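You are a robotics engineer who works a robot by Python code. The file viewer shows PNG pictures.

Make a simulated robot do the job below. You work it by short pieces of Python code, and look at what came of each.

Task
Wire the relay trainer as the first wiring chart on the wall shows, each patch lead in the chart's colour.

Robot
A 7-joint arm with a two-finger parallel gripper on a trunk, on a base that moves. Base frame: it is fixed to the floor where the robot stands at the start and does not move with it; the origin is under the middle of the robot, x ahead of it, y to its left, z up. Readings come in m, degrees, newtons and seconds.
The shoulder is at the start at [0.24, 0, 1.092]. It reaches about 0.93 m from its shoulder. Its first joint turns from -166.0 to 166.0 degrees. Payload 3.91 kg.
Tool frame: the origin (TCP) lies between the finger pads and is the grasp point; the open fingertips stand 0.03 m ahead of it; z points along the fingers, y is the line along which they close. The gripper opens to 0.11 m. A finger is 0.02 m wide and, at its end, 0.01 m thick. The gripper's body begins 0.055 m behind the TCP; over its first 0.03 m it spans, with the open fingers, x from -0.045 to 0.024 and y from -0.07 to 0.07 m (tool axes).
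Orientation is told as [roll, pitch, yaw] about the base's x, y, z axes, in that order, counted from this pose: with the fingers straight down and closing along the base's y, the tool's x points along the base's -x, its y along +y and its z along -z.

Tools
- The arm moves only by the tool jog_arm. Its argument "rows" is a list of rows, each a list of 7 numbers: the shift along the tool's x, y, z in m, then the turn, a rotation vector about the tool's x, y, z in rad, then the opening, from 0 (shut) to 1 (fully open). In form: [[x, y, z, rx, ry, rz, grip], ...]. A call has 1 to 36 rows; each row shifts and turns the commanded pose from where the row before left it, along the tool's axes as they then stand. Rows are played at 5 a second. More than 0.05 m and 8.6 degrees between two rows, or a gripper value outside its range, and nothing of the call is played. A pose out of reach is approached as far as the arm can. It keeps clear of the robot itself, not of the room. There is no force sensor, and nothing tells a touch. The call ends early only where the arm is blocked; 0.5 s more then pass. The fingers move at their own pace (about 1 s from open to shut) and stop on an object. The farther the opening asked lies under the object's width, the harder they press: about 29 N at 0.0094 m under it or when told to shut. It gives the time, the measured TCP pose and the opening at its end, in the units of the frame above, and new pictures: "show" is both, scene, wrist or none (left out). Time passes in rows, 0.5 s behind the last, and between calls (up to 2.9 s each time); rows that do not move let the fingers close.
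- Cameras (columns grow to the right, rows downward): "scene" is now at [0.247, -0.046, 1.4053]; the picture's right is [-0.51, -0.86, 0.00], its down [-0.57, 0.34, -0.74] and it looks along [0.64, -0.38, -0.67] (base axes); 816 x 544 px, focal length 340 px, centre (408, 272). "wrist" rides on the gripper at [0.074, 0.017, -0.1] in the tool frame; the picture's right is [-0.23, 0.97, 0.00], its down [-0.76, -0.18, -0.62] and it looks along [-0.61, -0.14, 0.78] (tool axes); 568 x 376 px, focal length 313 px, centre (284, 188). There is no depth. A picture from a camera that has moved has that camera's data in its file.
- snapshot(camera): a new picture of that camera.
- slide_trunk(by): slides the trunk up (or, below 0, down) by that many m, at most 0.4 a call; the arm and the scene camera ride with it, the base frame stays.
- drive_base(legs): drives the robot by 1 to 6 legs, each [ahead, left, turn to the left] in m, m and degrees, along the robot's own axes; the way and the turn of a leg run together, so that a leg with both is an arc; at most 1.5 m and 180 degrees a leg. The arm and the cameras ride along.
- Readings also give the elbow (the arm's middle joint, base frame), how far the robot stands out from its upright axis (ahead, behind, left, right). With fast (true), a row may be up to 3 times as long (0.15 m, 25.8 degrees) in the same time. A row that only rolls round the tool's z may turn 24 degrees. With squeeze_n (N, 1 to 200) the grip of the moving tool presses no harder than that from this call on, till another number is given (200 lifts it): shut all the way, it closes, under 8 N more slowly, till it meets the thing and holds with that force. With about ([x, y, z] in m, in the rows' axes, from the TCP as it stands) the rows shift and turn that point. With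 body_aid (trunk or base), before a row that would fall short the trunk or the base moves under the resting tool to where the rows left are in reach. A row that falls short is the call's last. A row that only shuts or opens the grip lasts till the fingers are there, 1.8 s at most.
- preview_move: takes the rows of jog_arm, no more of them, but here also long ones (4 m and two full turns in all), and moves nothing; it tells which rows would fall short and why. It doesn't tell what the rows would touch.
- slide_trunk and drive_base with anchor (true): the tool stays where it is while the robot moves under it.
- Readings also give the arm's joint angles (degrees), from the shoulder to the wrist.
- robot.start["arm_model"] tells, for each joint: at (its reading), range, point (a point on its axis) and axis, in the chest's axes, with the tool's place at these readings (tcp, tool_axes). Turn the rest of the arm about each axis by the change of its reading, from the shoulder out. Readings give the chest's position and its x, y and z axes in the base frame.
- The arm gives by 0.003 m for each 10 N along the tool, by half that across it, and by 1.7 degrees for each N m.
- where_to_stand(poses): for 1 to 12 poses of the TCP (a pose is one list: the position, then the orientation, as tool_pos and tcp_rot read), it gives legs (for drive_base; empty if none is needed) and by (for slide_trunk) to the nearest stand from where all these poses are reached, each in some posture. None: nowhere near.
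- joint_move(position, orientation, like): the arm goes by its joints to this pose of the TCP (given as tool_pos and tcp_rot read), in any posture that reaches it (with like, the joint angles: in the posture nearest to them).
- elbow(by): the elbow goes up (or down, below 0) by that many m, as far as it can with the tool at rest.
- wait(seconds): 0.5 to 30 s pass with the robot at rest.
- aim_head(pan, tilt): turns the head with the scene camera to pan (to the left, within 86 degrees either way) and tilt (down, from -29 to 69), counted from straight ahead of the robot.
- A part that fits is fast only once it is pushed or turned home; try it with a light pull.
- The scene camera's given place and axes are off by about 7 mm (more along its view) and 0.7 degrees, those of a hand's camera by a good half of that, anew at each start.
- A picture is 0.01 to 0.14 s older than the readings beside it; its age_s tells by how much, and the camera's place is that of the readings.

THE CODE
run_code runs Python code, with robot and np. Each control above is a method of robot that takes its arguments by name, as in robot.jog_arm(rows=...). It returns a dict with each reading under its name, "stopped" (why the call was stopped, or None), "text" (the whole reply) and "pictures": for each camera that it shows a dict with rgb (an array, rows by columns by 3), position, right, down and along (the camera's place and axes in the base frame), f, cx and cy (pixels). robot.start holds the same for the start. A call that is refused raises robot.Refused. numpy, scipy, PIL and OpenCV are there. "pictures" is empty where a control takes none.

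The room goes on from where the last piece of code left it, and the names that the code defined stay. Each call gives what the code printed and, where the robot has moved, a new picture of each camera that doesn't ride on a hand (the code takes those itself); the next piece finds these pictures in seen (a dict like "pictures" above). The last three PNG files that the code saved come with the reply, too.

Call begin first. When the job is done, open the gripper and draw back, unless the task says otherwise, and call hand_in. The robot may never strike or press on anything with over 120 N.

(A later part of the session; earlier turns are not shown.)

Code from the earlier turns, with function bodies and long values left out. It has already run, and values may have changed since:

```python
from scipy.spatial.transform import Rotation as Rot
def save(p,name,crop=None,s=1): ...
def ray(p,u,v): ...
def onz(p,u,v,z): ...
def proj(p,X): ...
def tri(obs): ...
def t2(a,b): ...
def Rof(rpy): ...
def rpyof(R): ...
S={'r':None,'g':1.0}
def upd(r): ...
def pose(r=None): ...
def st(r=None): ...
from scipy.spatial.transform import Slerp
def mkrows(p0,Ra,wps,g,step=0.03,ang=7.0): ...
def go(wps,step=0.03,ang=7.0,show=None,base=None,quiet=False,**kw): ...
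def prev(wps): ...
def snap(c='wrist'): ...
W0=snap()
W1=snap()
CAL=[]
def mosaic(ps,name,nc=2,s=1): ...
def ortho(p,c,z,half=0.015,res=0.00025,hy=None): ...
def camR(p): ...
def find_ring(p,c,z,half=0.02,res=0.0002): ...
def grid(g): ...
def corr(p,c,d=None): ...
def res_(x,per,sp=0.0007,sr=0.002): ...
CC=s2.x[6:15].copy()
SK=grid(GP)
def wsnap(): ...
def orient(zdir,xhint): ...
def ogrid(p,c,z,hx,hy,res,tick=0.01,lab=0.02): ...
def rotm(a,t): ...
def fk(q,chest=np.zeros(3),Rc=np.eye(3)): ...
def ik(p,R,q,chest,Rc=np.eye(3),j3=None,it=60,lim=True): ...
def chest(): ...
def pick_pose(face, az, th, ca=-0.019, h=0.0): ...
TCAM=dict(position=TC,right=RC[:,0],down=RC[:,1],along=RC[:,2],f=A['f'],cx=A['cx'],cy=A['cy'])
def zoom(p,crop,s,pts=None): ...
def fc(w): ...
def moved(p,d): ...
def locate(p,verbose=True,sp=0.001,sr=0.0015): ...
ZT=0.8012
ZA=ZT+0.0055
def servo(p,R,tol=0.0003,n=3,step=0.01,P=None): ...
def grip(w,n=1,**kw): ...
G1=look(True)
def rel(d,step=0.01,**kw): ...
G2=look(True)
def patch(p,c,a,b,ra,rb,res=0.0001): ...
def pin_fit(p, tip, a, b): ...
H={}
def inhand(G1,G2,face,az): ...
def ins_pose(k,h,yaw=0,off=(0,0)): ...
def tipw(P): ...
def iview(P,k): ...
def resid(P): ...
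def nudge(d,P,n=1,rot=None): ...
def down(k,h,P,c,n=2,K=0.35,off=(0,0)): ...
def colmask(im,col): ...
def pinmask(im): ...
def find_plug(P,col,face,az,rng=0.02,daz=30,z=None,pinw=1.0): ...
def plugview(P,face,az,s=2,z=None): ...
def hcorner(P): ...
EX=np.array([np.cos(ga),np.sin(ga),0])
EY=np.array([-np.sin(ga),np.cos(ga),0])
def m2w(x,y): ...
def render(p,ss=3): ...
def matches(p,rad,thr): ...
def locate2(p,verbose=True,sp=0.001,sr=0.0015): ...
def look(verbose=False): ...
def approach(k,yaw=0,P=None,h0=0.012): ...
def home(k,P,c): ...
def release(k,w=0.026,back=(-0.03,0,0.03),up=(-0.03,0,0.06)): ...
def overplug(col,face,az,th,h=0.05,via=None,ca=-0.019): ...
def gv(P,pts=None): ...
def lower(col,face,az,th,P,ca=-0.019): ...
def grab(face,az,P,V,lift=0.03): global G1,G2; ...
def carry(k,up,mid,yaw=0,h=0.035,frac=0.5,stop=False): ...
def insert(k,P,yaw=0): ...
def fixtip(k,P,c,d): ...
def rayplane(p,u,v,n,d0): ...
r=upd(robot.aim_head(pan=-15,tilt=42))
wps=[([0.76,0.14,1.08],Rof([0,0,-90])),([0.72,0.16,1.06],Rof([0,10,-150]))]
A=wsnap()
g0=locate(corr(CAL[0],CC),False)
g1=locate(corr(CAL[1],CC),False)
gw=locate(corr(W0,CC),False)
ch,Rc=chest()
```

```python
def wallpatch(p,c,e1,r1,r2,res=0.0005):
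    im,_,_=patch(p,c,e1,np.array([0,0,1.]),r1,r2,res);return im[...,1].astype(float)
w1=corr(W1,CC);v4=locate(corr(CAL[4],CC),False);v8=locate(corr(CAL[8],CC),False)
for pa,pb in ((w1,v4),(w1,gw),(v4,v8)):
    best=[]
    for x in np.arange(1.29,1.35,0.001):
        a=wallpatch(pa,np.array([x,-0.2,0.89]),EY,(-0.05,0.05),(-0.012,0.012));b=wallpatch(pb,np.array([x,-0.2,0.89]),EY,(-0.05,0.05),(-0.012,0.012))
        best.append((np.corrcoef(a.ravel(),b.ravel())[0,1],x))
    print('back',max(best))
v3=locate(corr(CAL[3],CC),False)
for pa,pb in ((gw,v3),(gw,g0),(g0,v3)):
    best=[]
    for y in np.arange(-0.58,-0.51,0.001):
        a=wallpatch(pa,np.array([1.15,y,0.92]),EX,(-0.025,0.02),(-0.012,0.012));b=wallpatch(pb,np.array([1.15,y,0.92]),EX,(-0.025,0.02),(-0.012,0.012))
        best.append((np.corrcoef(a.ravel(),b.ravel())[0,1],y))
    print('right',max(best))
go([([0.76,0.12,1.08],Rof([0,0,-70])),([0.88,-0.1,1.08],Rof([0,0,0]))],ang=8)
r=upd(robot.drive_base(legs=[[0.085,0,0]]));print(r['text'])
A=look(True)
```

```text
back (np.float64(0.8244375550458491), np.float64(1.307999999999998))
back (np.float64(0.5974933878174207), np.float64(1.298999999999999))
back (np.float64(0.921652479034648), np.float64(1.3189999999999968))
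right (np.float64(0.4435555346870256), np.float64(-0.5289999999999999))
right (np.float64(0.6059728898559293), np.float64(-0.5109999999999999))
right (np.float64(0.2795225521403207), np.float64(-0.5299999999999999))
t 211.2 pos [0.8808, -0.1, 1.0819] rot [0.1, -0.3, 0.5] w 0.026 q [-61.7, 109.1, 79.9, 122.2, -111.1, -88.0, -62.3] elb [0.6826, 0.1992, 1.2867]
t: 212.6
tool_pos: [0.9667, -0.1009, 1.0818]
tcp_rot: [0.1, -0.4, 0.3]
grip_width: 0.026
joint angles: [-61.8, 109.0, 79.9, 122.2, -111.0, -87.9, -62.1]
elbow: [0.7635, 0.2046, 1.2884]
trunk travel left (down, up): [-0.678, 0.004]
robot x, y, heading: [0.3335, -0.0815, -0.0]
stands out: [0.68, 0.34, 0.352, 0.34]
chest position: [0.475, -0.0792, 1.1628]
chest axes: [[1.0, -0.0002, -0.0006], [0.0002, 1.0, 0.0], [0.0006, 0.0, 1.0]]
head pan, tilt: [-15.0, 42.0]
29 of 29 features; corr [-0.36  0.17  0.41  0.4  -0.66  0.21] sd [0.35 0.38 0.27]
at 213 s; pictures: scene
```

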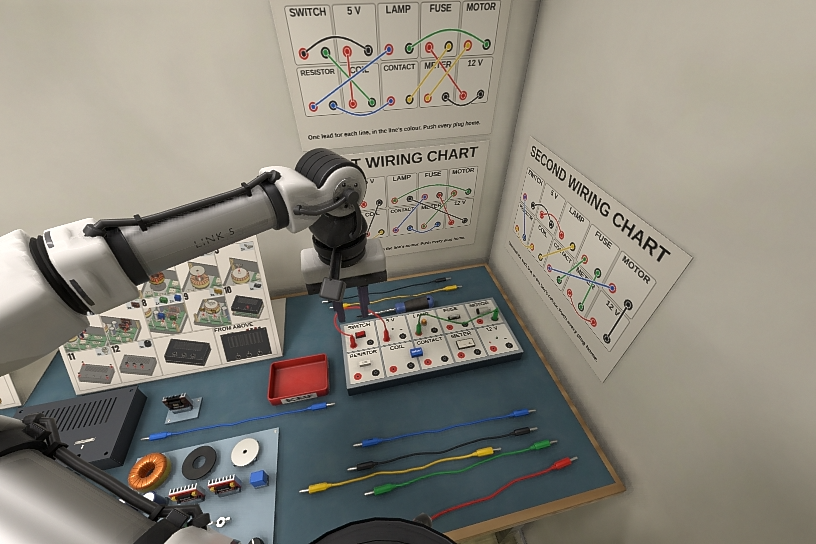

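```python
via=[([1.08,-0.25,1.05],Rof([0,10,45])),([1.18,-0.34,0.99],Rof([0,35,85]))]
prev(via+[pick_pose([1.2155,-0.391],-89,48,h=0.05),pick_pose([1.2155,-0.391],-89,48,h=0.0)])
A,face,az=overplug('yellow',[1.2155,-0.391],-89,48,via=via);print(S['r']['text'])
```

```text
every row is in reach
t 214.4 pos [1.0798, -0.2479, 1.0505] rot [0.2, 9.9, 45.1] w 0.026 q [-30.9, 104.4, 91.1, 90.7, -114.1, -86.3, -104.2] elb [0.8915, 0.0692, 1.2528]
t 216.3 pos [1.1809, -0.3431, 0.9875] rot [0.0, 35.3, 85.0] w 0.026 q [-21.2, 90.6, 91.9, 68.8, -119.1, -65.7, -126.1] elb [0.9252, 0.0194, 1.1647]
t 217.7 pos [1.2135, -0.3588, 0.8842] rot [0.0, 42.0, 90.6] w 0.026 q [-16.8, 78.0, 91.4, 57.5, -116.6, -57.2, -119.1] elb [0.9226, -0.0125, 1.0861]
t 219.2 pos [1.2124, -0.3589, 0.8848] rot [-0.1, 42.0, 90.6] w 0.026 q [-12.2, 93.3, 121.4, 57.6, -156.2, -45.4, -103.9] elb [0.9319, -0.0383, 1.1718]
7 of 7 features; corr [ 1.28  0.44 -0.43  0.58 -0.48  0.6 ] sd [0.28 0.28 0.22]
plug yellow score 1.13 [ 1.2153 -0.3917] -92.5
t: 219.2
tool_pos: [1.2124, -0.3589, 0.8848]
tcp_rot: [-0.1, 42.0, 90.6]
grip_width: 0.026
joint angles: [-12.2, 93.3, 121.4, 57.6, -156.2, -45.4, -103.9]
elbow: [0.9319, -0.0383, 1.1718]
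trunk travel left (down, up): [-0.678, 0.004]
robot x, y, heading: [0.334, -0.0815, -0.0]
stands out: [0.933, 0.34, 0.34, 0.34]
chest position: [0.4744, -0.0801, 1.1698]
chest axes: [[1.0, -0.0001, -0.0001], [0.0001, 1.0, -0.0001], [0.0001, 0.0001, 1.0]]
head pan, tilt: [-15.0, 42.0]
at 219 s; pictures: scene, a.png
```

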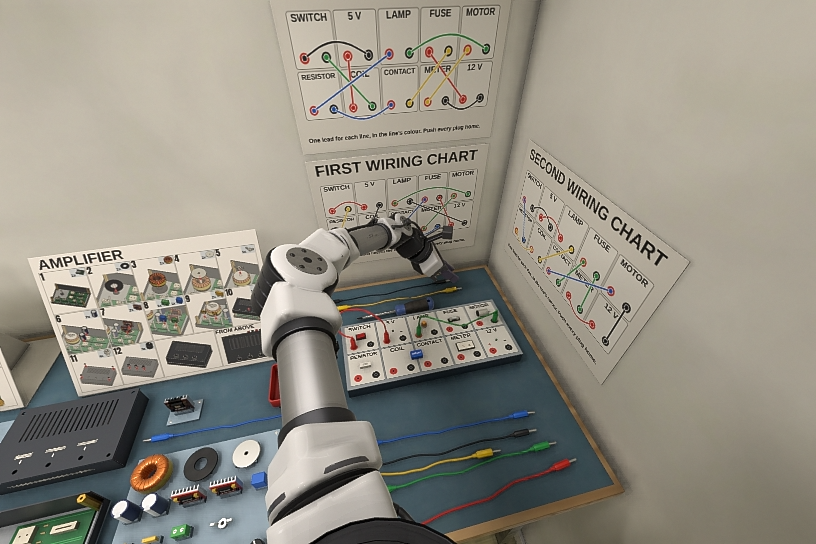

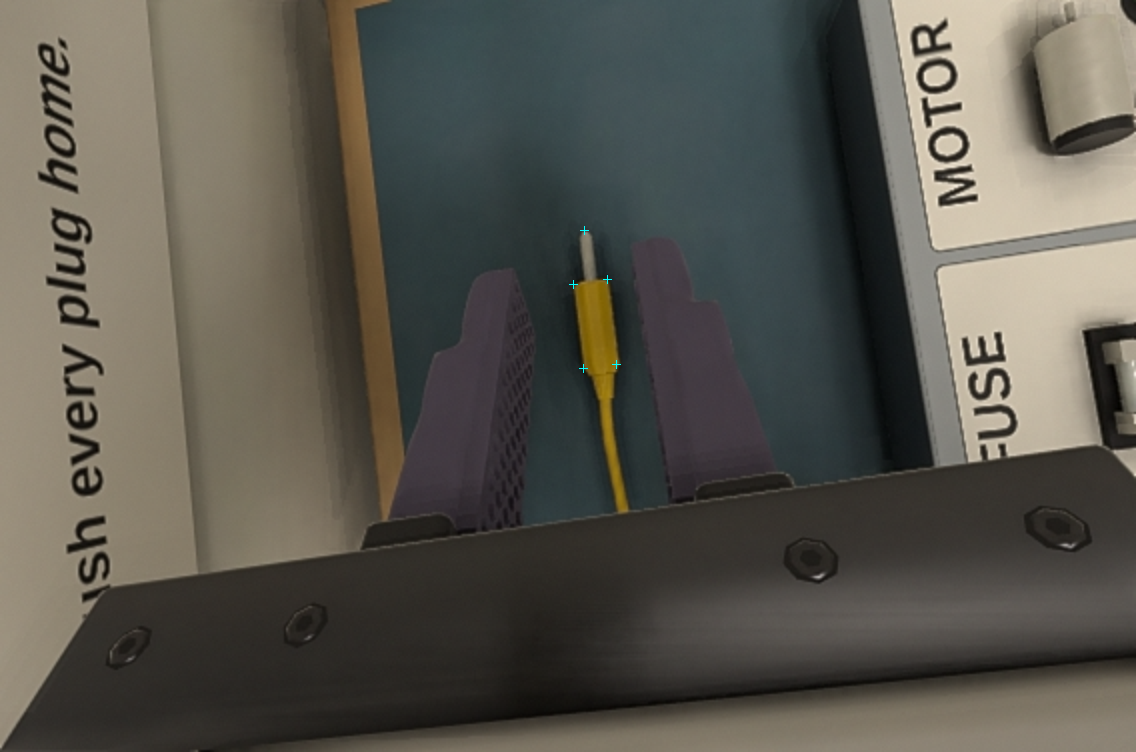

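```python
def grab(face,az,P,V,lift=0.03):
    global G1,G2
    grip(0,3,squeeze_n=4);P=look();V.append(gv(P));w=S['r']['grip_width'];hp=hcorner(P);print('pinch',w,round(hp*1000,2))
    if not 0.0095<w<0.0125: mosaic(V,'b.png',nc=3);raise Exception('odd width')
    nudge([0,0,-0.0024-float(np.clip(hp,0.001,0.004))],P,3);grip(0,2,squeeze_n=200);G1=look(True);V.append(gv(G1));hc=hcorner(G1)
    sd=np.sqrt(G1['cov'][2,2]) if 'cov' in G1 else 0.0007
    print('grip',S['r']['grip_width'],'corner',round(hc*1000,2),'sd',round(sd*1000,2))
    wgt=sd**2/(sd**2+0.0005**2);G1=moved(G1,np.array([0,0,wgt*(-0.0001-hc),0,0,0]))
    rel([0,0,lift],quiet=True);G2=look();inhand(G1,G2,face,az);inhand(G1,G1,face,az);V.append(gv(G2,[proj(TCAM,H['tip'])]));mosaic(V,'b.png',nc=3)
prev([pick_pose(face,az,48,h=-0.002)])
P,face,az,V=lower('yellow',face,az,48,A)
grab(face,az,P,V);st()
```

```text
every row is in reach
t 220.5 pos [1.2148, -0.3585, 0.8437] rot [0.0, 41.9, 87.5] w 0.026 q [-10.8, 85.6, 114.6, 49.8, -147.7, -51.0, -101.4] elb [0.9306, -0.043, 1.1232]
plug yellow score 1.26 [ 1.2147 -0.3918] -91.0
plug yellow score 1.25 [ 1.2146 -0.3907] -92.0
corner height 0.66 0
pinch 0.0104 0.73
no panel features
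no rings
grip 0.0098 corner -0.55 sd 0.7
in hand [0.0209 0.0007 0.0504] [0.7383 0.     0.6745] {'da': np.float64(0.85), 'db': np.float64(-0.58), 'ang': np.float64(-0.5), 'width': np.float64(4.1)} px [280.1092  85.4195]
in hand [0.0209 0.0007 0.0504] [0.7383 0.     0.6745] {'da': np.float64(0.85), 'db': np.float64(-0.61), 'ang': np.float64(-0.7), 'width': np.float64(3.7)} px [280.133   85.4142]
t 226.9 pos [1.2147, -0.3585, 0.8563] rot [0.3, 42.2, 89.1] w 0.0098 q [-13.3, 83.6, 107.2, 52.6, -137.5, -51.6, -107.8] elb [0.9282, -0.0301, 1.1136]
at 227 s; pictures: scene, a.png, b.png
```

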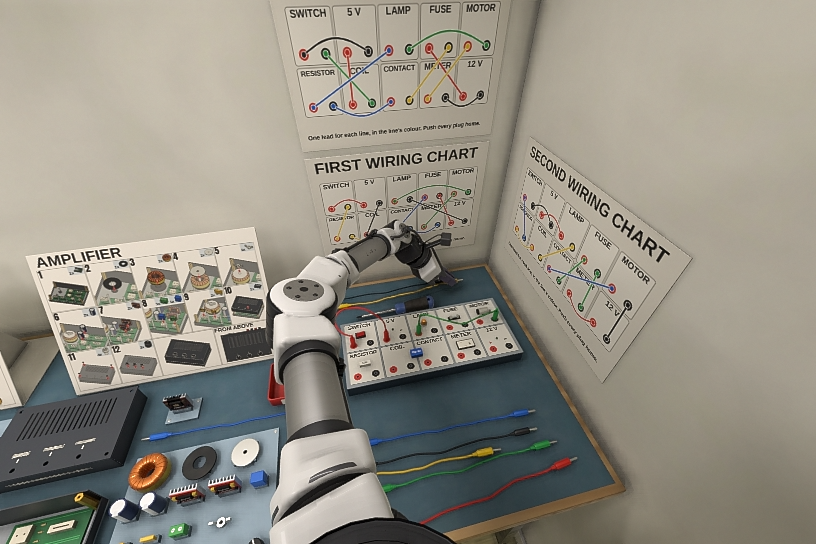

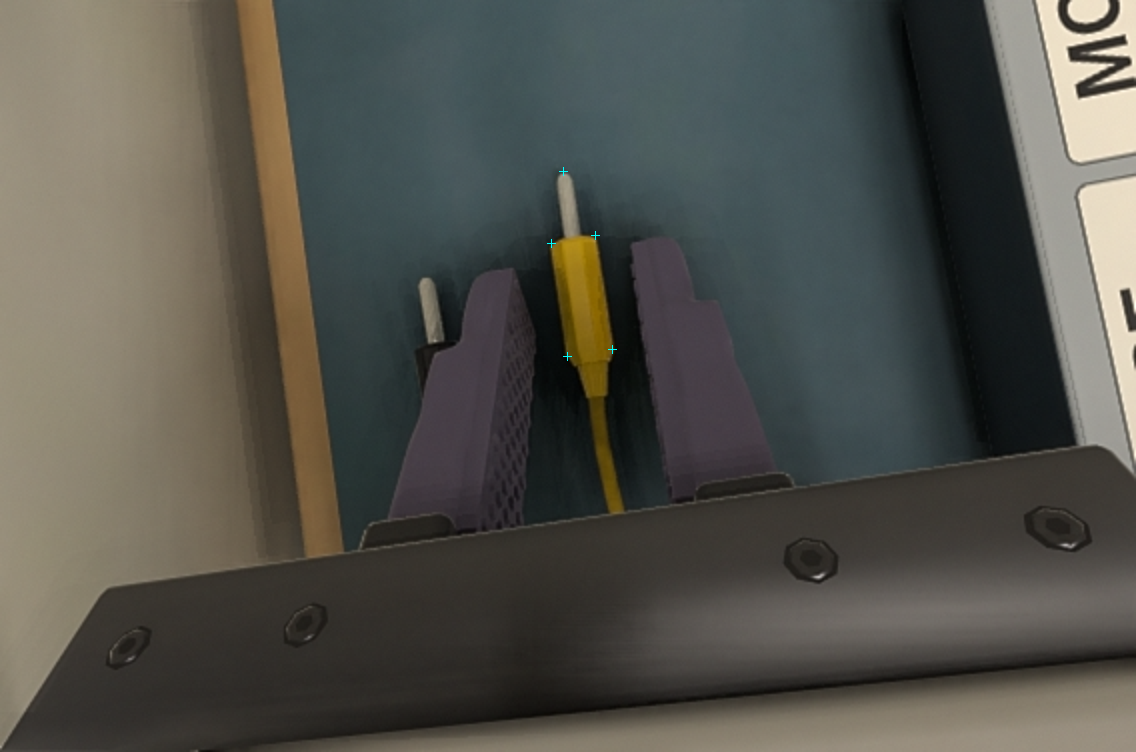

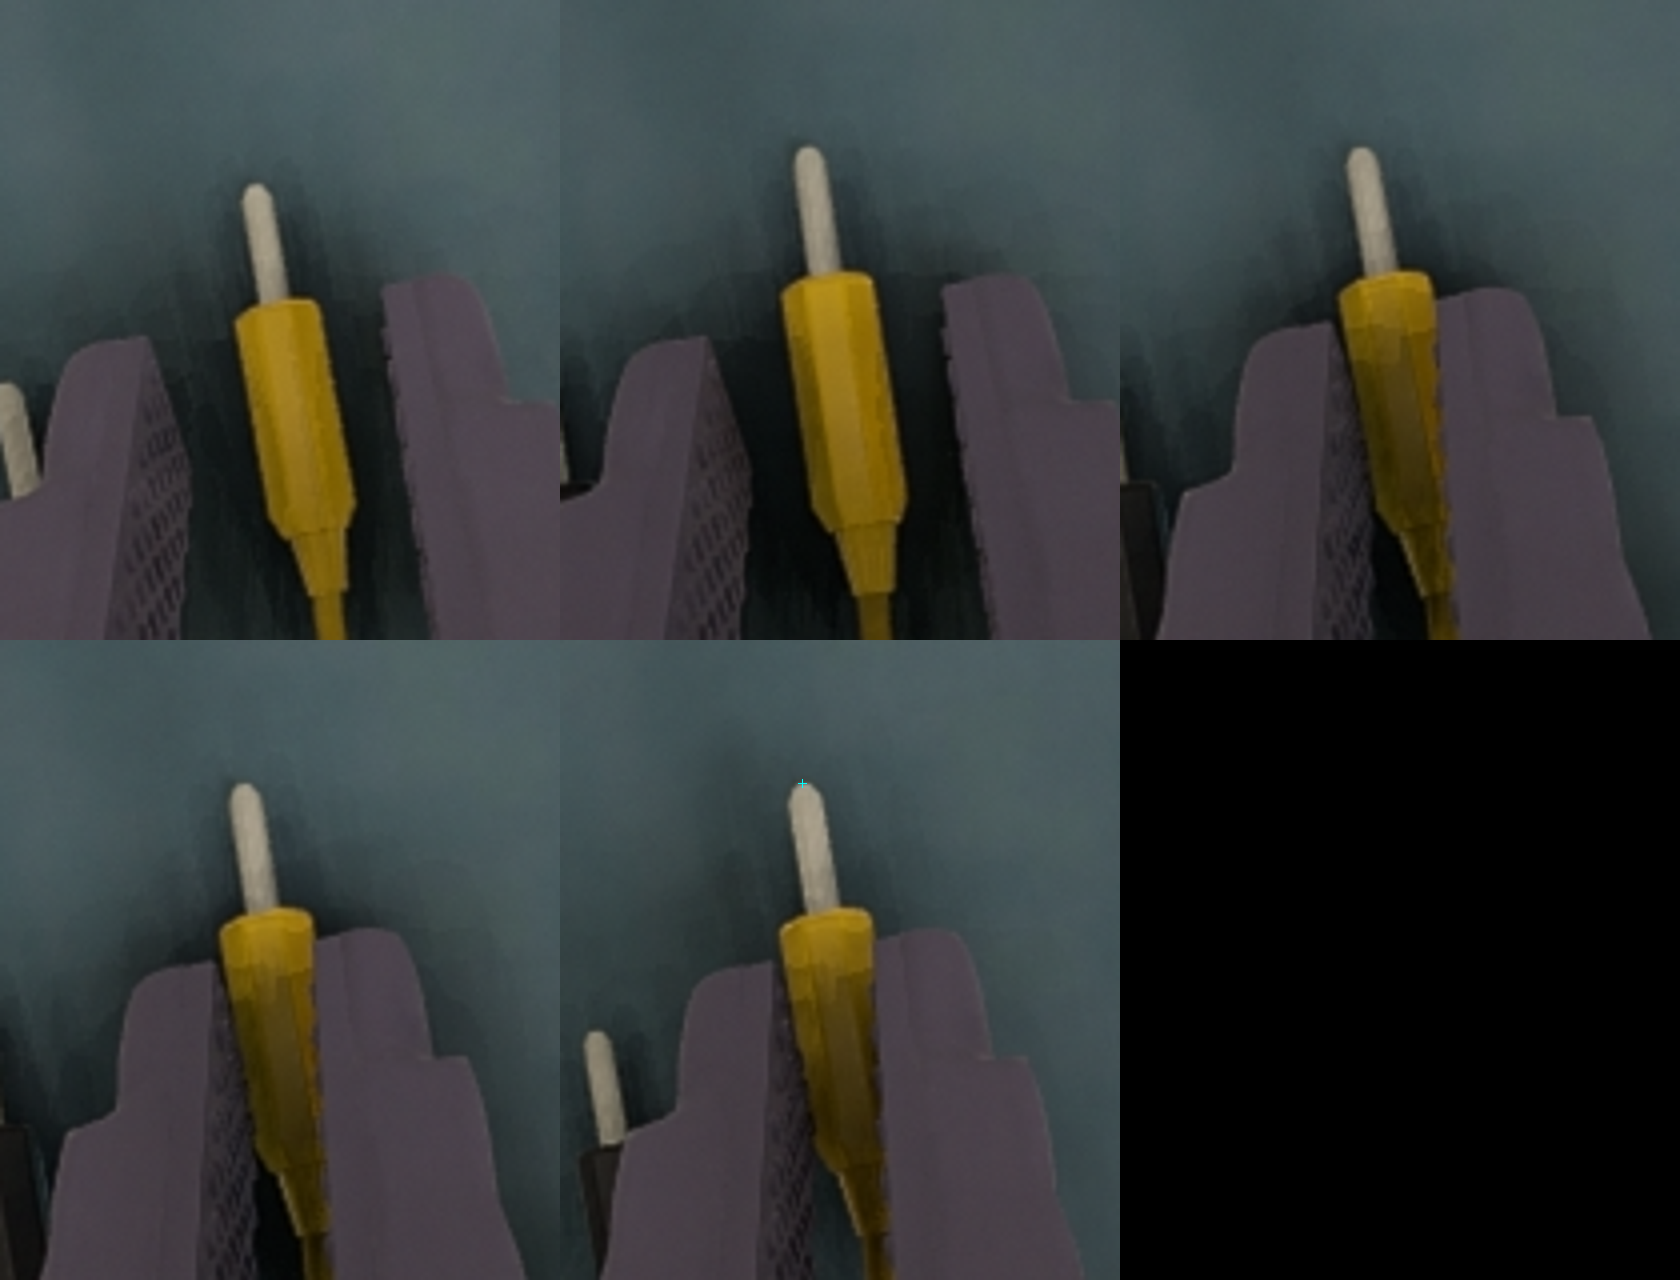

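```python
def carry2(k,path,yaw=0,h=0.035,off=(0,0),snapat=None):
    # path: list of (place of the plug's rear end, share of the turn)
    p1,R1=ins_pose(k,h,yaw,off);p,R=pose();sl=Slerp([0,1],Rot.from_matrix([R,R1]));rear=H['tip']-0.055*H['a']
    wps=[(np.array(q)-sl(f).as_matrix()@rear,sl(f).as_matrix()) for q,f in path]+[(p1,R1)]
    r=prev(wps)
    if 'every row is in reach' not in r['text']:raise Exception('reach')
    A=None
    for i,w in enumerate(wps):
        r=go([w],step=0.02)
        if r['stopped']:raise Exception('stopped')
        if r['elbow'][2]<1.10: upd(robot.elbow(by=0.08));st()
        if i==(len(wps)-2 if snapat is None else snapat):A=wsnap();S1=snap('scene')
    B=look(True);S2=snap('scene')
    save(np.hstack([zoom(S1,(290,240,570,470),3),zoom(S2,(290,240,570,470),3)]),'b.png');mosaic([A,B],'a.png',s=1.4);save(np.hstack([gv(G2),gv(B,[proj(TCAM,H['tip'])])]),'c.png')
    return B
B=carry2('B1',[([1.19,-0.29,0.93],0),([1.12,-0.18,0.955],0.15),([1.05,-0.12,0.955],0.45),([1.045,-0.125,0.945],0.9)],off=(-0.012,0),snapat=2)
```

```text
every row is in reach
t 228.4 pos [1.1907, -0.2956, 0.9543] rot [0.2, 42.2, 89.1] w 0.0098 q [-27.1, 93.1, 104.5, 71.2, -136.4, -53.2, -114.8] elb [0.9096, 0.053, 1.1817]
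t 230.3 pos [1.1147, -0.1924, 0.9758] rot [-10.5, 30.2, 72.5] w 0.0098 q [-45.4, 103.5, 104.9, 95.8, -128.2, -51.8, -110.2] elb [0.8466, 0.1481, 1.2375]
t 232.0 pos [1.0347, -0.131, 0.9703] rot [-18.4, 2.5, 48.8] w 0.0098 q [-58.5, 108.6, 100.5, 120.7, -97.4, -53.6, -109.6] elb [0.7849, 0.1977, 1.2683]
t 234.4 pos [1.0218, -0.1291, 0.9427] rot [-8.6, -40.1, 12.6] w 0.0098 q [-54.4, 108.2, 110.8, 138.1, -41.2, -63.7, -112.2] elb [0.8033, 0.1863, 1.2667]
t 235.4 pos [1.0329, -0.1266, 0.9183] rot [0.0, -47.9, 0.3] w 0.0098 q [-51.6, 105.3, 118.0, 137.2, -26.5, -66.8, -110.3] elb [0.8156, 0.1775, 1.2419]
15 of 15 features; corr [ 1.52  1.17  0.12  0.33 -0.84  0.95] sd [0.15 0.13 0.16]
at 235 s; pictures: scene, b.png, a.png, c.png
```

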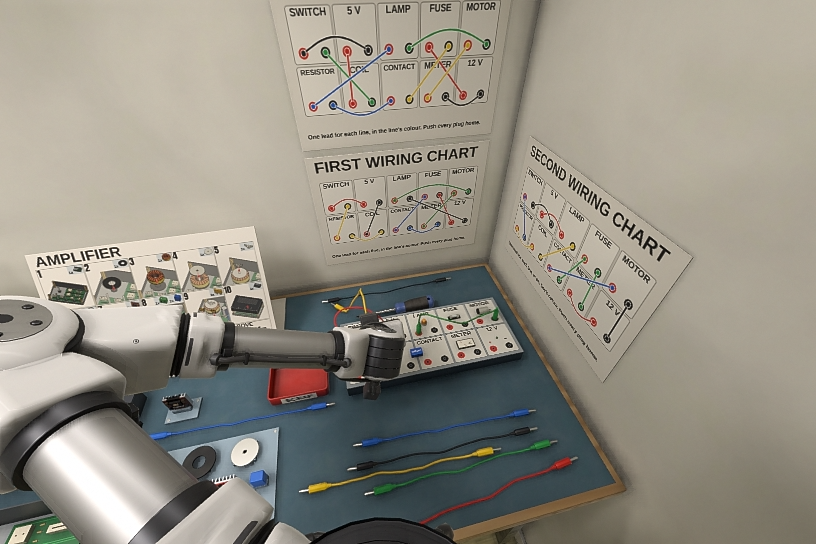

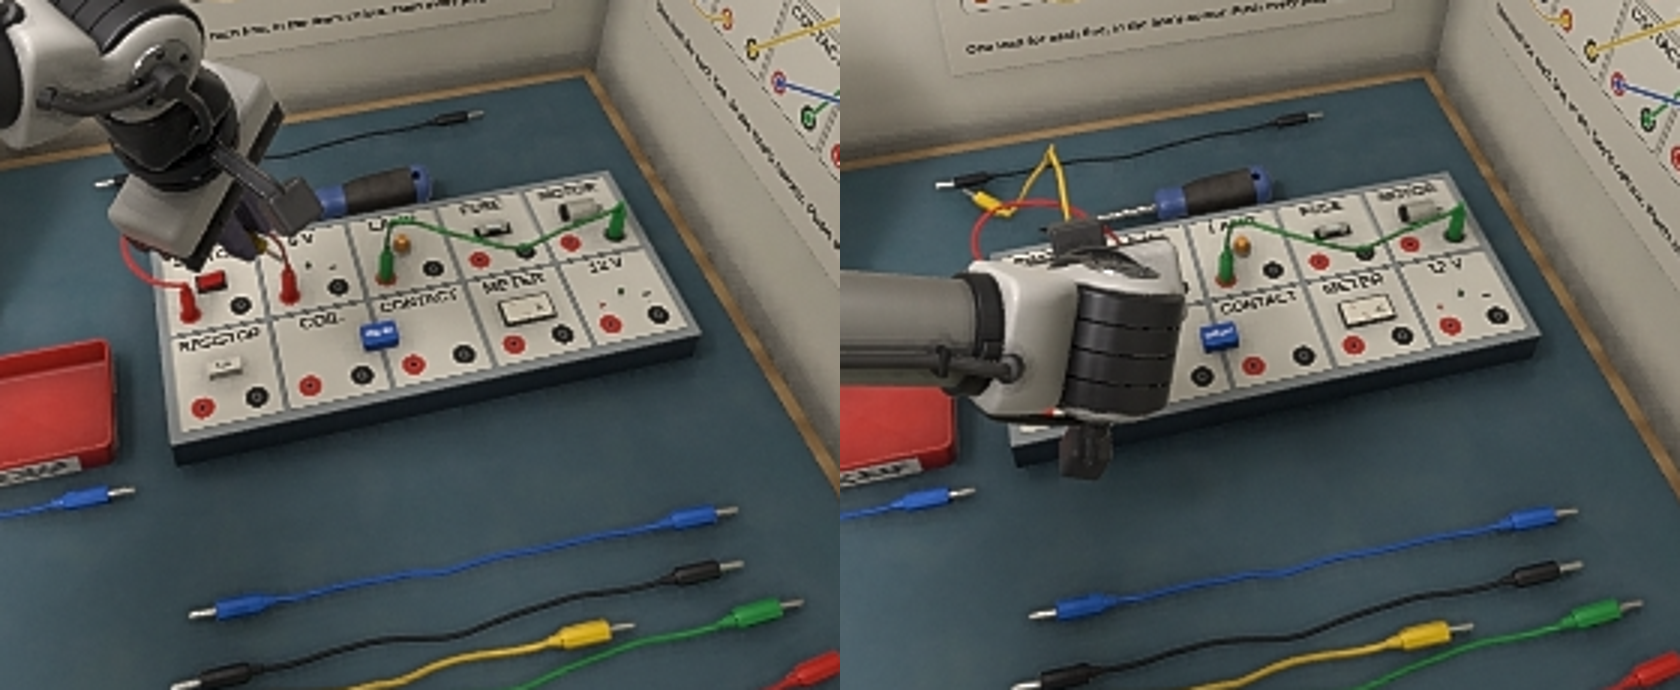

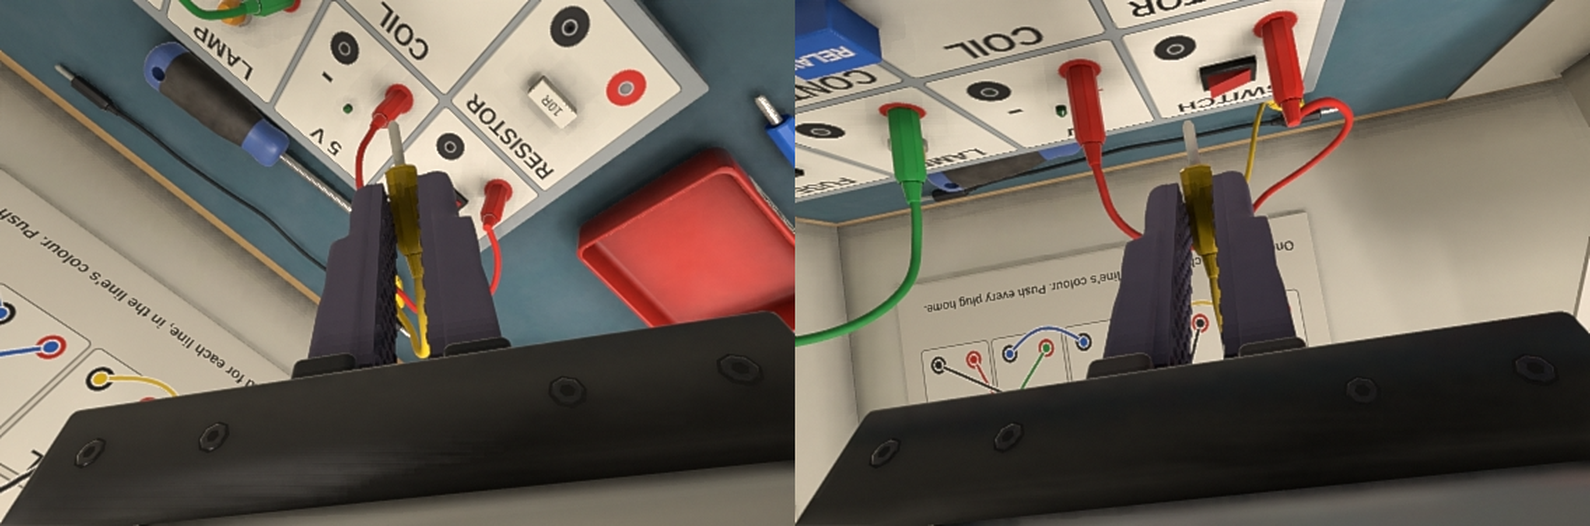

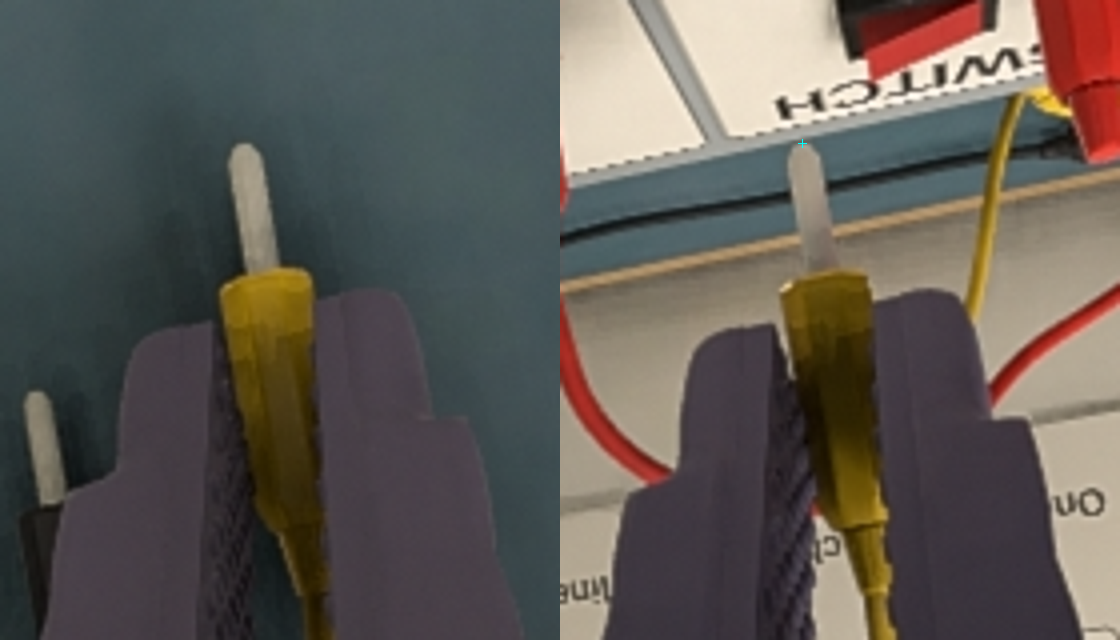

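```python
def home(k,P,c):
    V=[];zs=[];ok=False
    for h in (-0.011,-0.017,-0.0225,-0.0248,-0.027):
        P,c=down(k,h,P,c,n=3 if h>-0.02 else 2,K=0);z=(tipw(P)-SK[k])[2];zs.append(z);V.append(iview(P,k))
        if len(zs)>=4 and z<-0.0165 and abs(zs[-1]-zs[-2])<0.0003: ok=True;break
        if z-h>0.0088: print('large lag');break
    P,c=down(k,zs[-1]-0.0008,P,c,n=2,K=0)
    mosaic(V[-4:],'c.png',nc=4,s=0.6);print('home' if ok else 'NOT SURE')
    return P,c,ok
Q,c,ok=insert('B1',B)
if ok: A,B=release('B1',w=0.023)
```

```text
tip at [-0.97 -0.33 12.56] axis [-0.37 -0.25] 16
h 7.0: tip at [0.28 0.62 7.15] cmd [0. 0. 7.] axis [-0.39 -0.21] 18 rings, w 0.0098
h 3.0: tip at [-0.11  0.68  2.55] cmd [0. 0. 3.] axis [-0.38 -0.24] 19 rings, w 0.0098
h -4.0: tip at [ 0.39  0.59 -2.32] cmd [ 0.  0. -4.] axis [-0.37 -0.22] 19 rings, w 0.0098
not entered
at 239 s; pictures: scene, b.png, a.png
```

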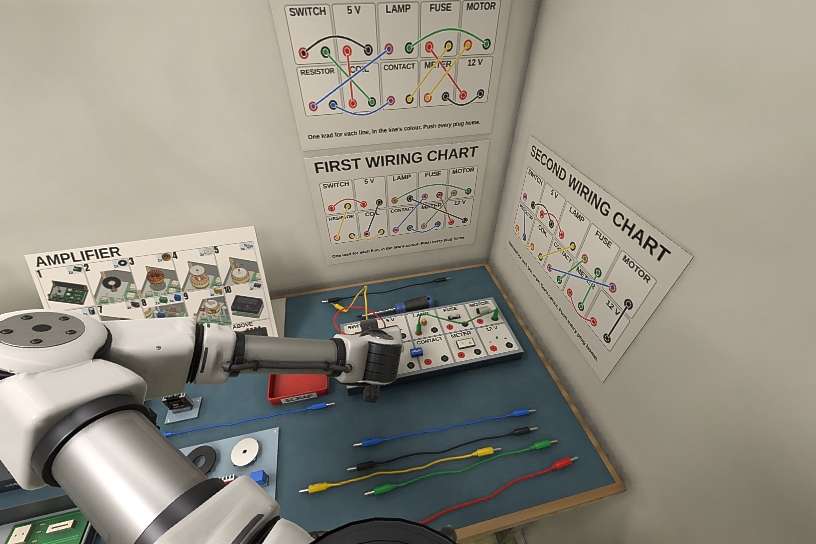

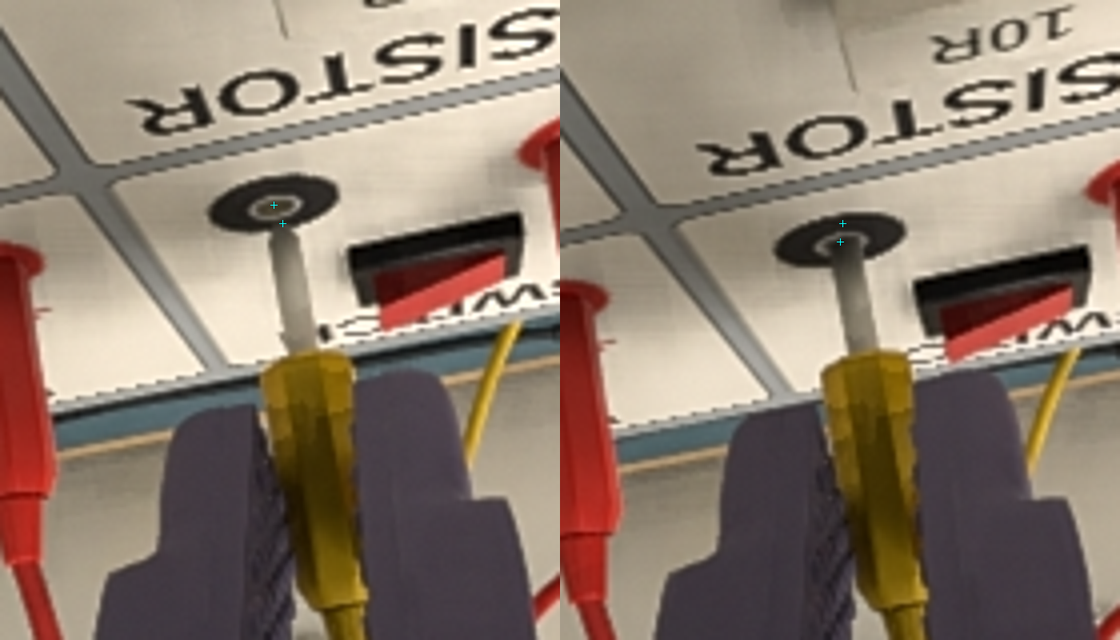

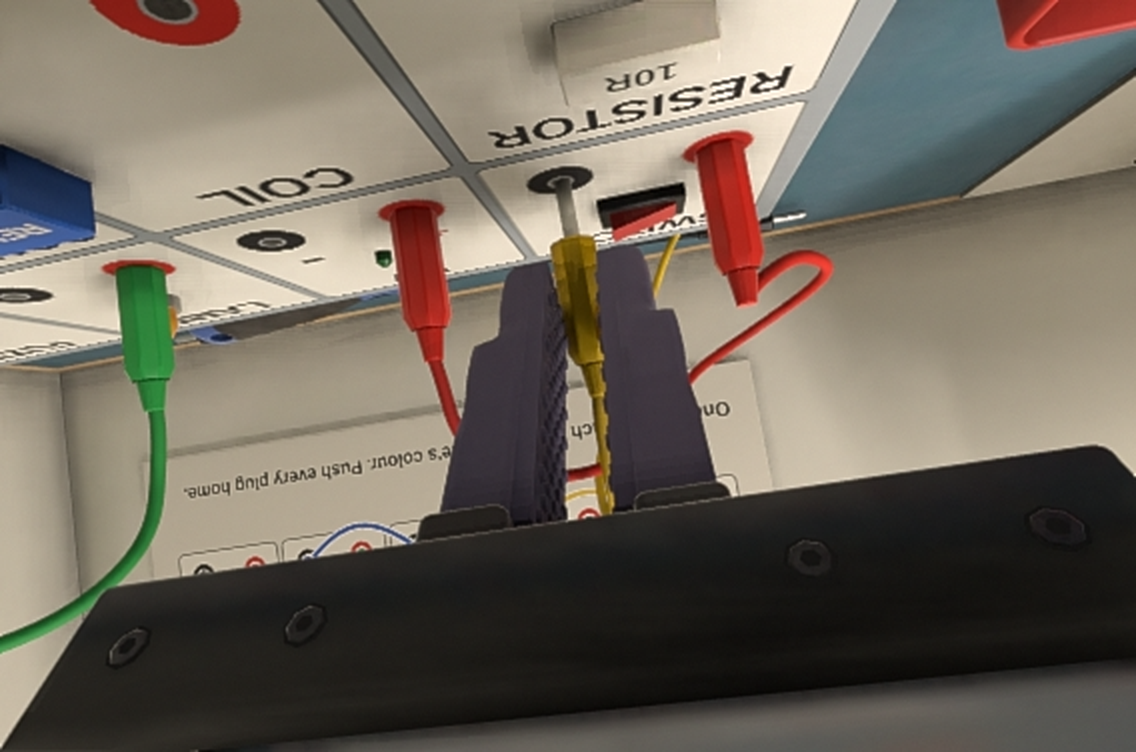

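```python
def enter(k,Q,c):
    for h in (-0.0055,-0.007):
        t=tipw(Q)-SK[k];c=c+np.array([*np.clip(0.8*t[:2],-0.0008,0.0008),0])
        Q,c=down(k,h,Q,c,n=2,K=0);t=tipw(Q)-SK[k]
        if t[2]<-0.0035:return Q,c,True
    return Q,c,False
def insert(k,P,yaw=0):
    Q,c=approach(k,yaw,P);V=[iview(Q,k)];t=tipw(Q)-SK[k]
    if len(Q['rings'])<3 or np.abs(c[:2]).max()>0.001: save(Q,'a.png',s=2);print('unsure');return Q,c,False
    Q,c=down(k,-0.004,Q,c,n=3,K=0);V.append(iview(Q,k));mosaic(V,'b.png',s=0.8);t=tipw(Q)-SK[k];e=t[2]<-0.003
    if not e and t[2]<-0.0012: Q,c,e=enter(k,Q,c)
    if not e: save(Q,'a.png',s=2);print('not entered');return Q,c,False
    return home(k,Q,c)
Q,c,ok=enter('B1',Q,c)
if ok: Q,c,ok=home('B1',Q,c)
if ok: A,B=release('B1',w=0.023)
```

```text
h -5.5: tip at [ 0.09  0.21 -3.8 ] cmd [ 0.   0.  -5.5] axis [-0.34 -0.06] 18 rings, w 0.0098
h -11.0: tip at [ 0.05  0.18 -9.33] cmd [  0.   0. -11.] axis [-0.15  0.  ] 15 rings, w 0.0098
h -17.0: tip at [  0.14   0.05 -12.18] cmd [  0.   0. -17.] axis [-0.    0.08] 13 rings, w 0.0098
h -22.5: tip at [  0.26  -0.03 -17.53] cmd [  0.    0.  -22.5] axis [ 0.21 -0.01] 12 rings, w 0.0098
h -24.8: tip at [  0.23  -0.01 -17.55] cmd [  0.    0.  -24.8] axis [ 0.34 -0.05] 12 rings, w 0.0098
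h -18.3: tip at [  0.16  -0.03 -17.52] cmd [  0.     0.   -18.35] axis [-0.05 -0.11] 12 rings, w 0.0098
home
t 247.2 pos [0.987, -0.1281, 0.9575] rot [-0.3, -47.3, -0.1] w 0.0229 q [-56.9, 107.4, 110.6, 146.7, -31.7, -71.5, -108.6] elb [0.7903, 0.1921, 1.2547]
at 247 s; pictures: scene, c.png, a.png
```

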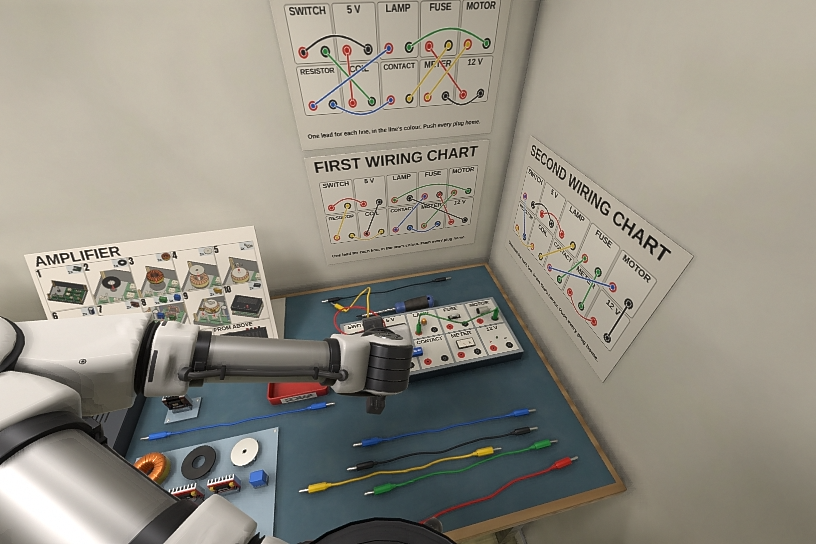

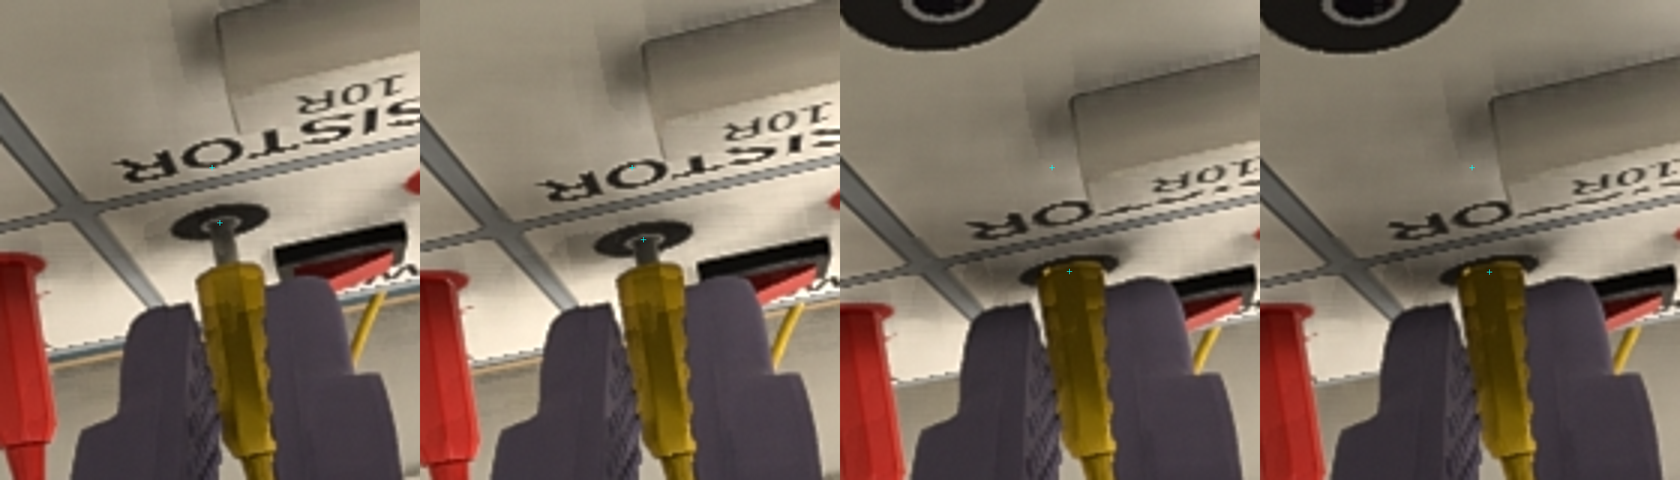

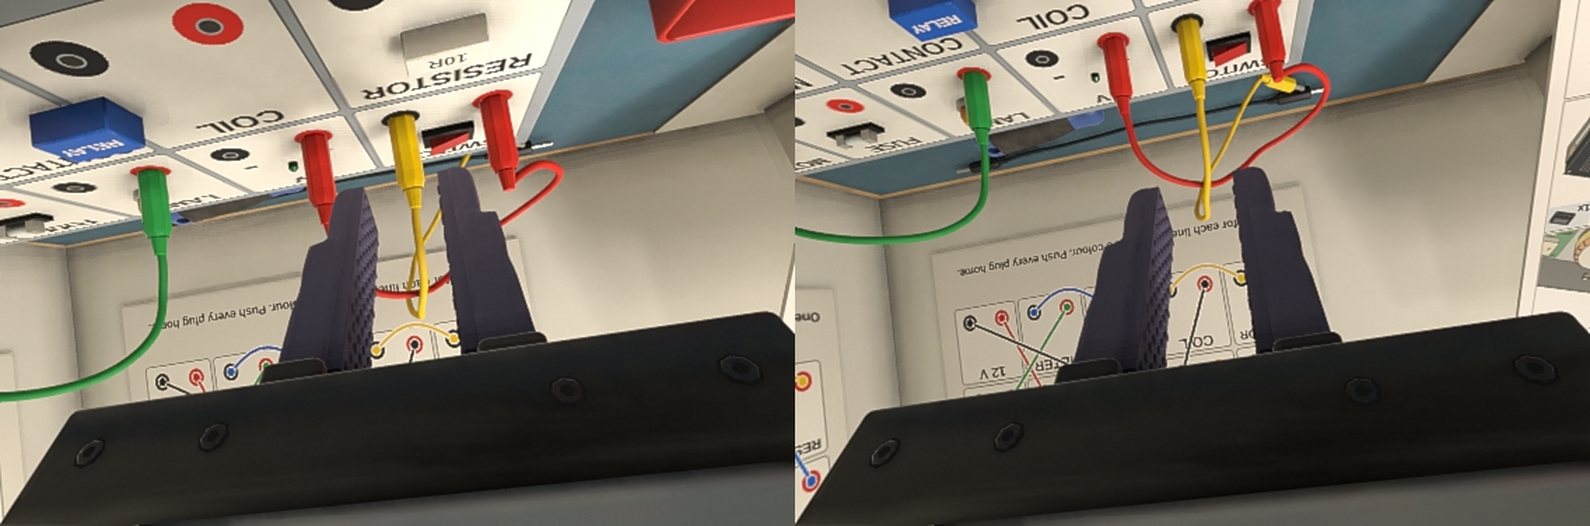

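```python
via=[([1.02,-0.13,1.03],Rof([0,-25,-15])),([1.14,-0.10,1.03],Rof([0,10,-80]))]
prev(via+[pick_pose([1.225,-0.062],60,48,h=0.11)])
A,face,az=overplug('yellow',[1.225,-0.062],60,48,h=0.11,via=via)
save(snap('scene'),'b.png',(290,220,570,450),4)
```

```text
every row is in reach
t 248.3 pos [1.0186, -0.1302, 1.0299] rot [-0.3, -25.0, -14.6] w 0.0229 q [-62.2, 106.6, 88.1, 130.4, -82.7, -66.4, -58.9] elb [0.7673, 0.21, 1.2665]
t 251.0 pos [1.1408, -0.0985, 1.0307] rot [0.3, 10.4, -80.1] w 0.0229 q [-36.9, 106.1, 97.3, 85.1, -100.8, -93.0, 33.6] elb [0.8729, 0.1012, 1.257]
t 253.1 pos [1.2094, -0.0893, 0.9393] rot [0.0, 41.8, -120.3] w 0.0229 q [-23.9, 103.2, 116.7, 83.4, -69.5, -85.8, 57.8] elb [0.9118, 0.034, 1.2309]
no panel features
no rings
plug yellow score 1.22 [ 1.2286 -0.0604] 42.5
at 253 s; pictures: scene, a.png, b.png
```

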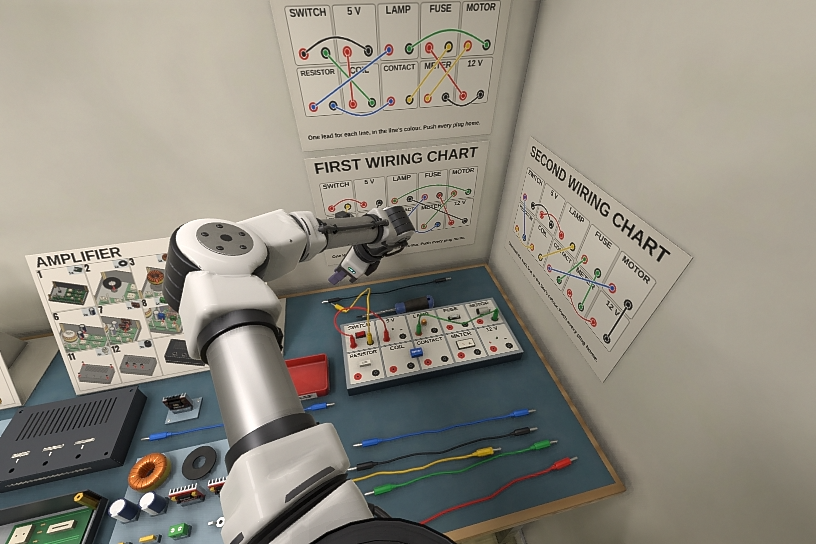

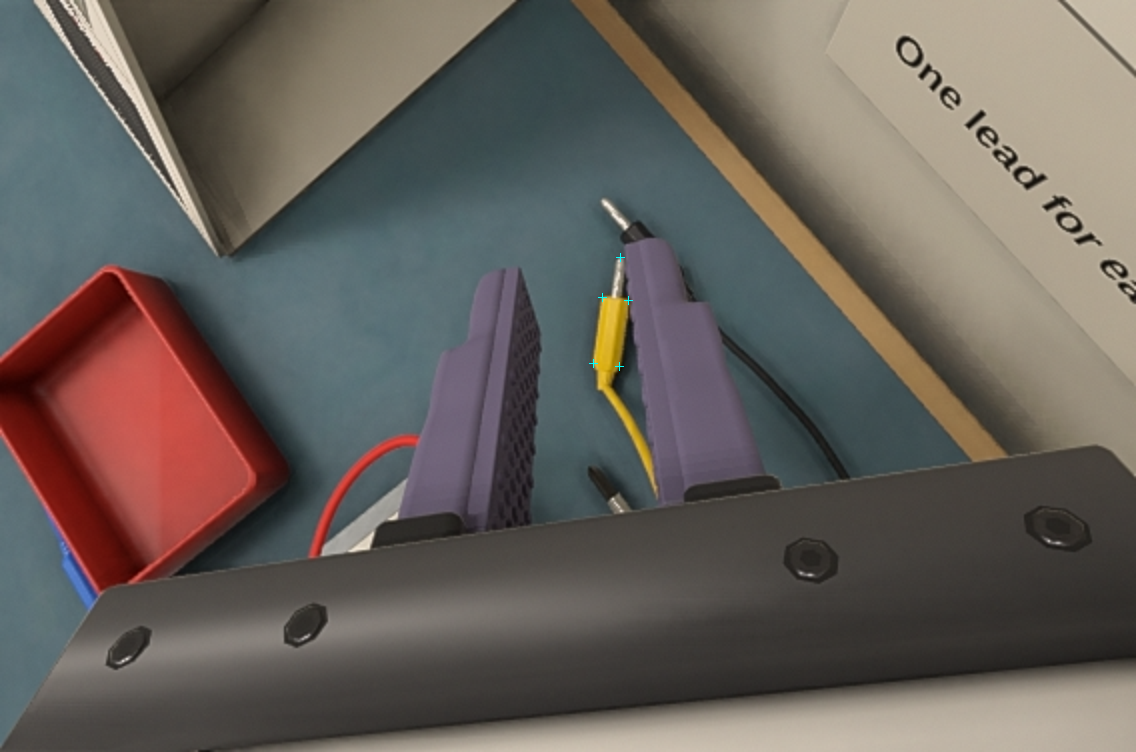

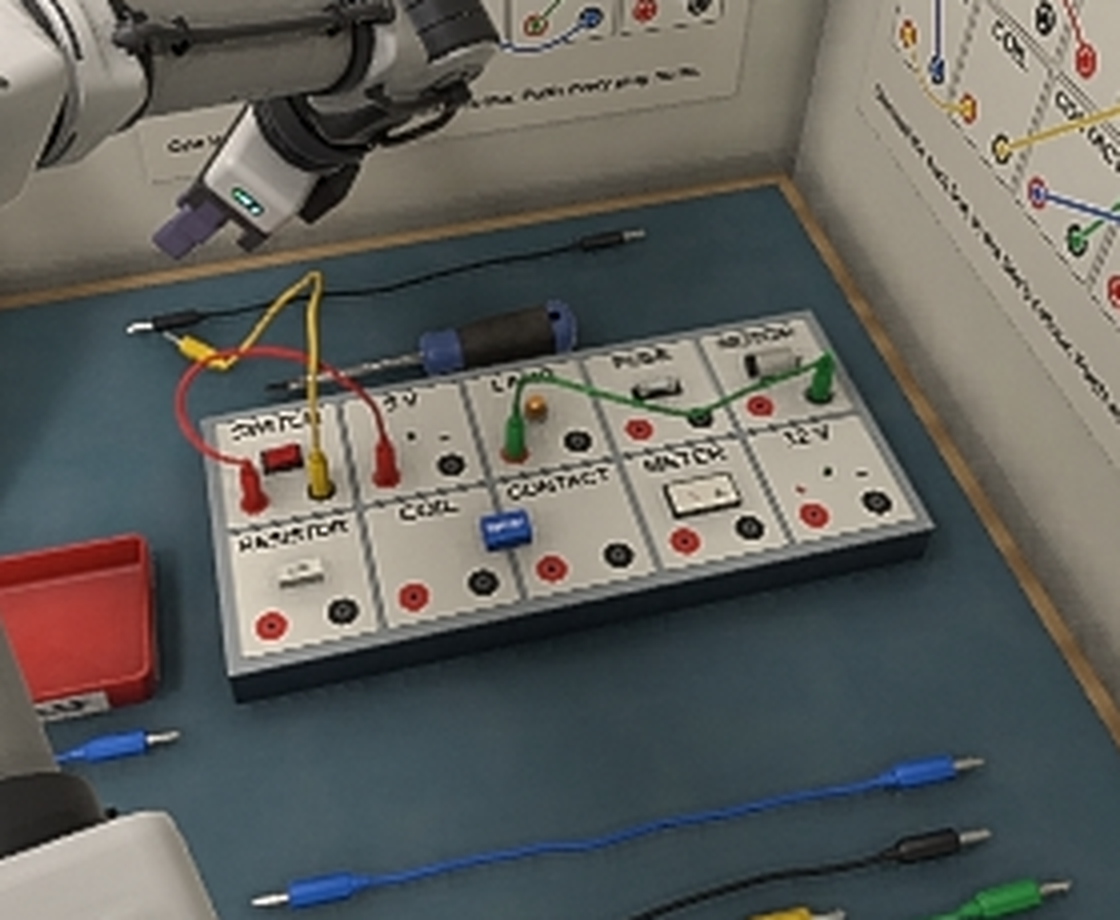

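```python
S['g']=0.026/0.11
prev([pick_pose(face,az,50,h=0.06),pick_pose(face,az,50,h=-0.002)])
A,face,az=overplug('yellow',face,az,50,h=0.055)
S1=snap('scene')
P,face,az,V=lower('yellow',face,az,50,A);mosaic(V,'b.png')
save(np.hstack([zoom(S1,(300,230,480,400),4),zoom(snap('scene'),(300,230,480,400),4)]),'c.png')
```

```text
every row is in reach
t 254.2 pos [1.2052, -0.0839, 0.8854] rot [0.0, 40.0, -137.1] w 0.026 q [-29.3, 101.5, 120.3, 91.2, -60.7, -72.5, 64.1] elb [0.8998, 0.0677, 1.2131]
no panel features
no rings
plug yellow score 1.24 [ 1.2297 -0.0596] 43.5
t 255.4 pos [1.2067, -0.0807, 0.848] rot [0.2, 40.0, -136.7] w 0.026 q [-27.7, 98.3, 122.9, 88.4, -58.4, -70.8, 62.3] elb [0.9059, 0.0601, 1.1884]
plug yellow score 1.29 [ 1.2295 -0.0605] 42.5
plug yellow score 1.26 [ 1.2299 -0.0608] 42.5
corner height 2.79 0
at 256 s; pictures: scene, a.png, b.png, c.png
```

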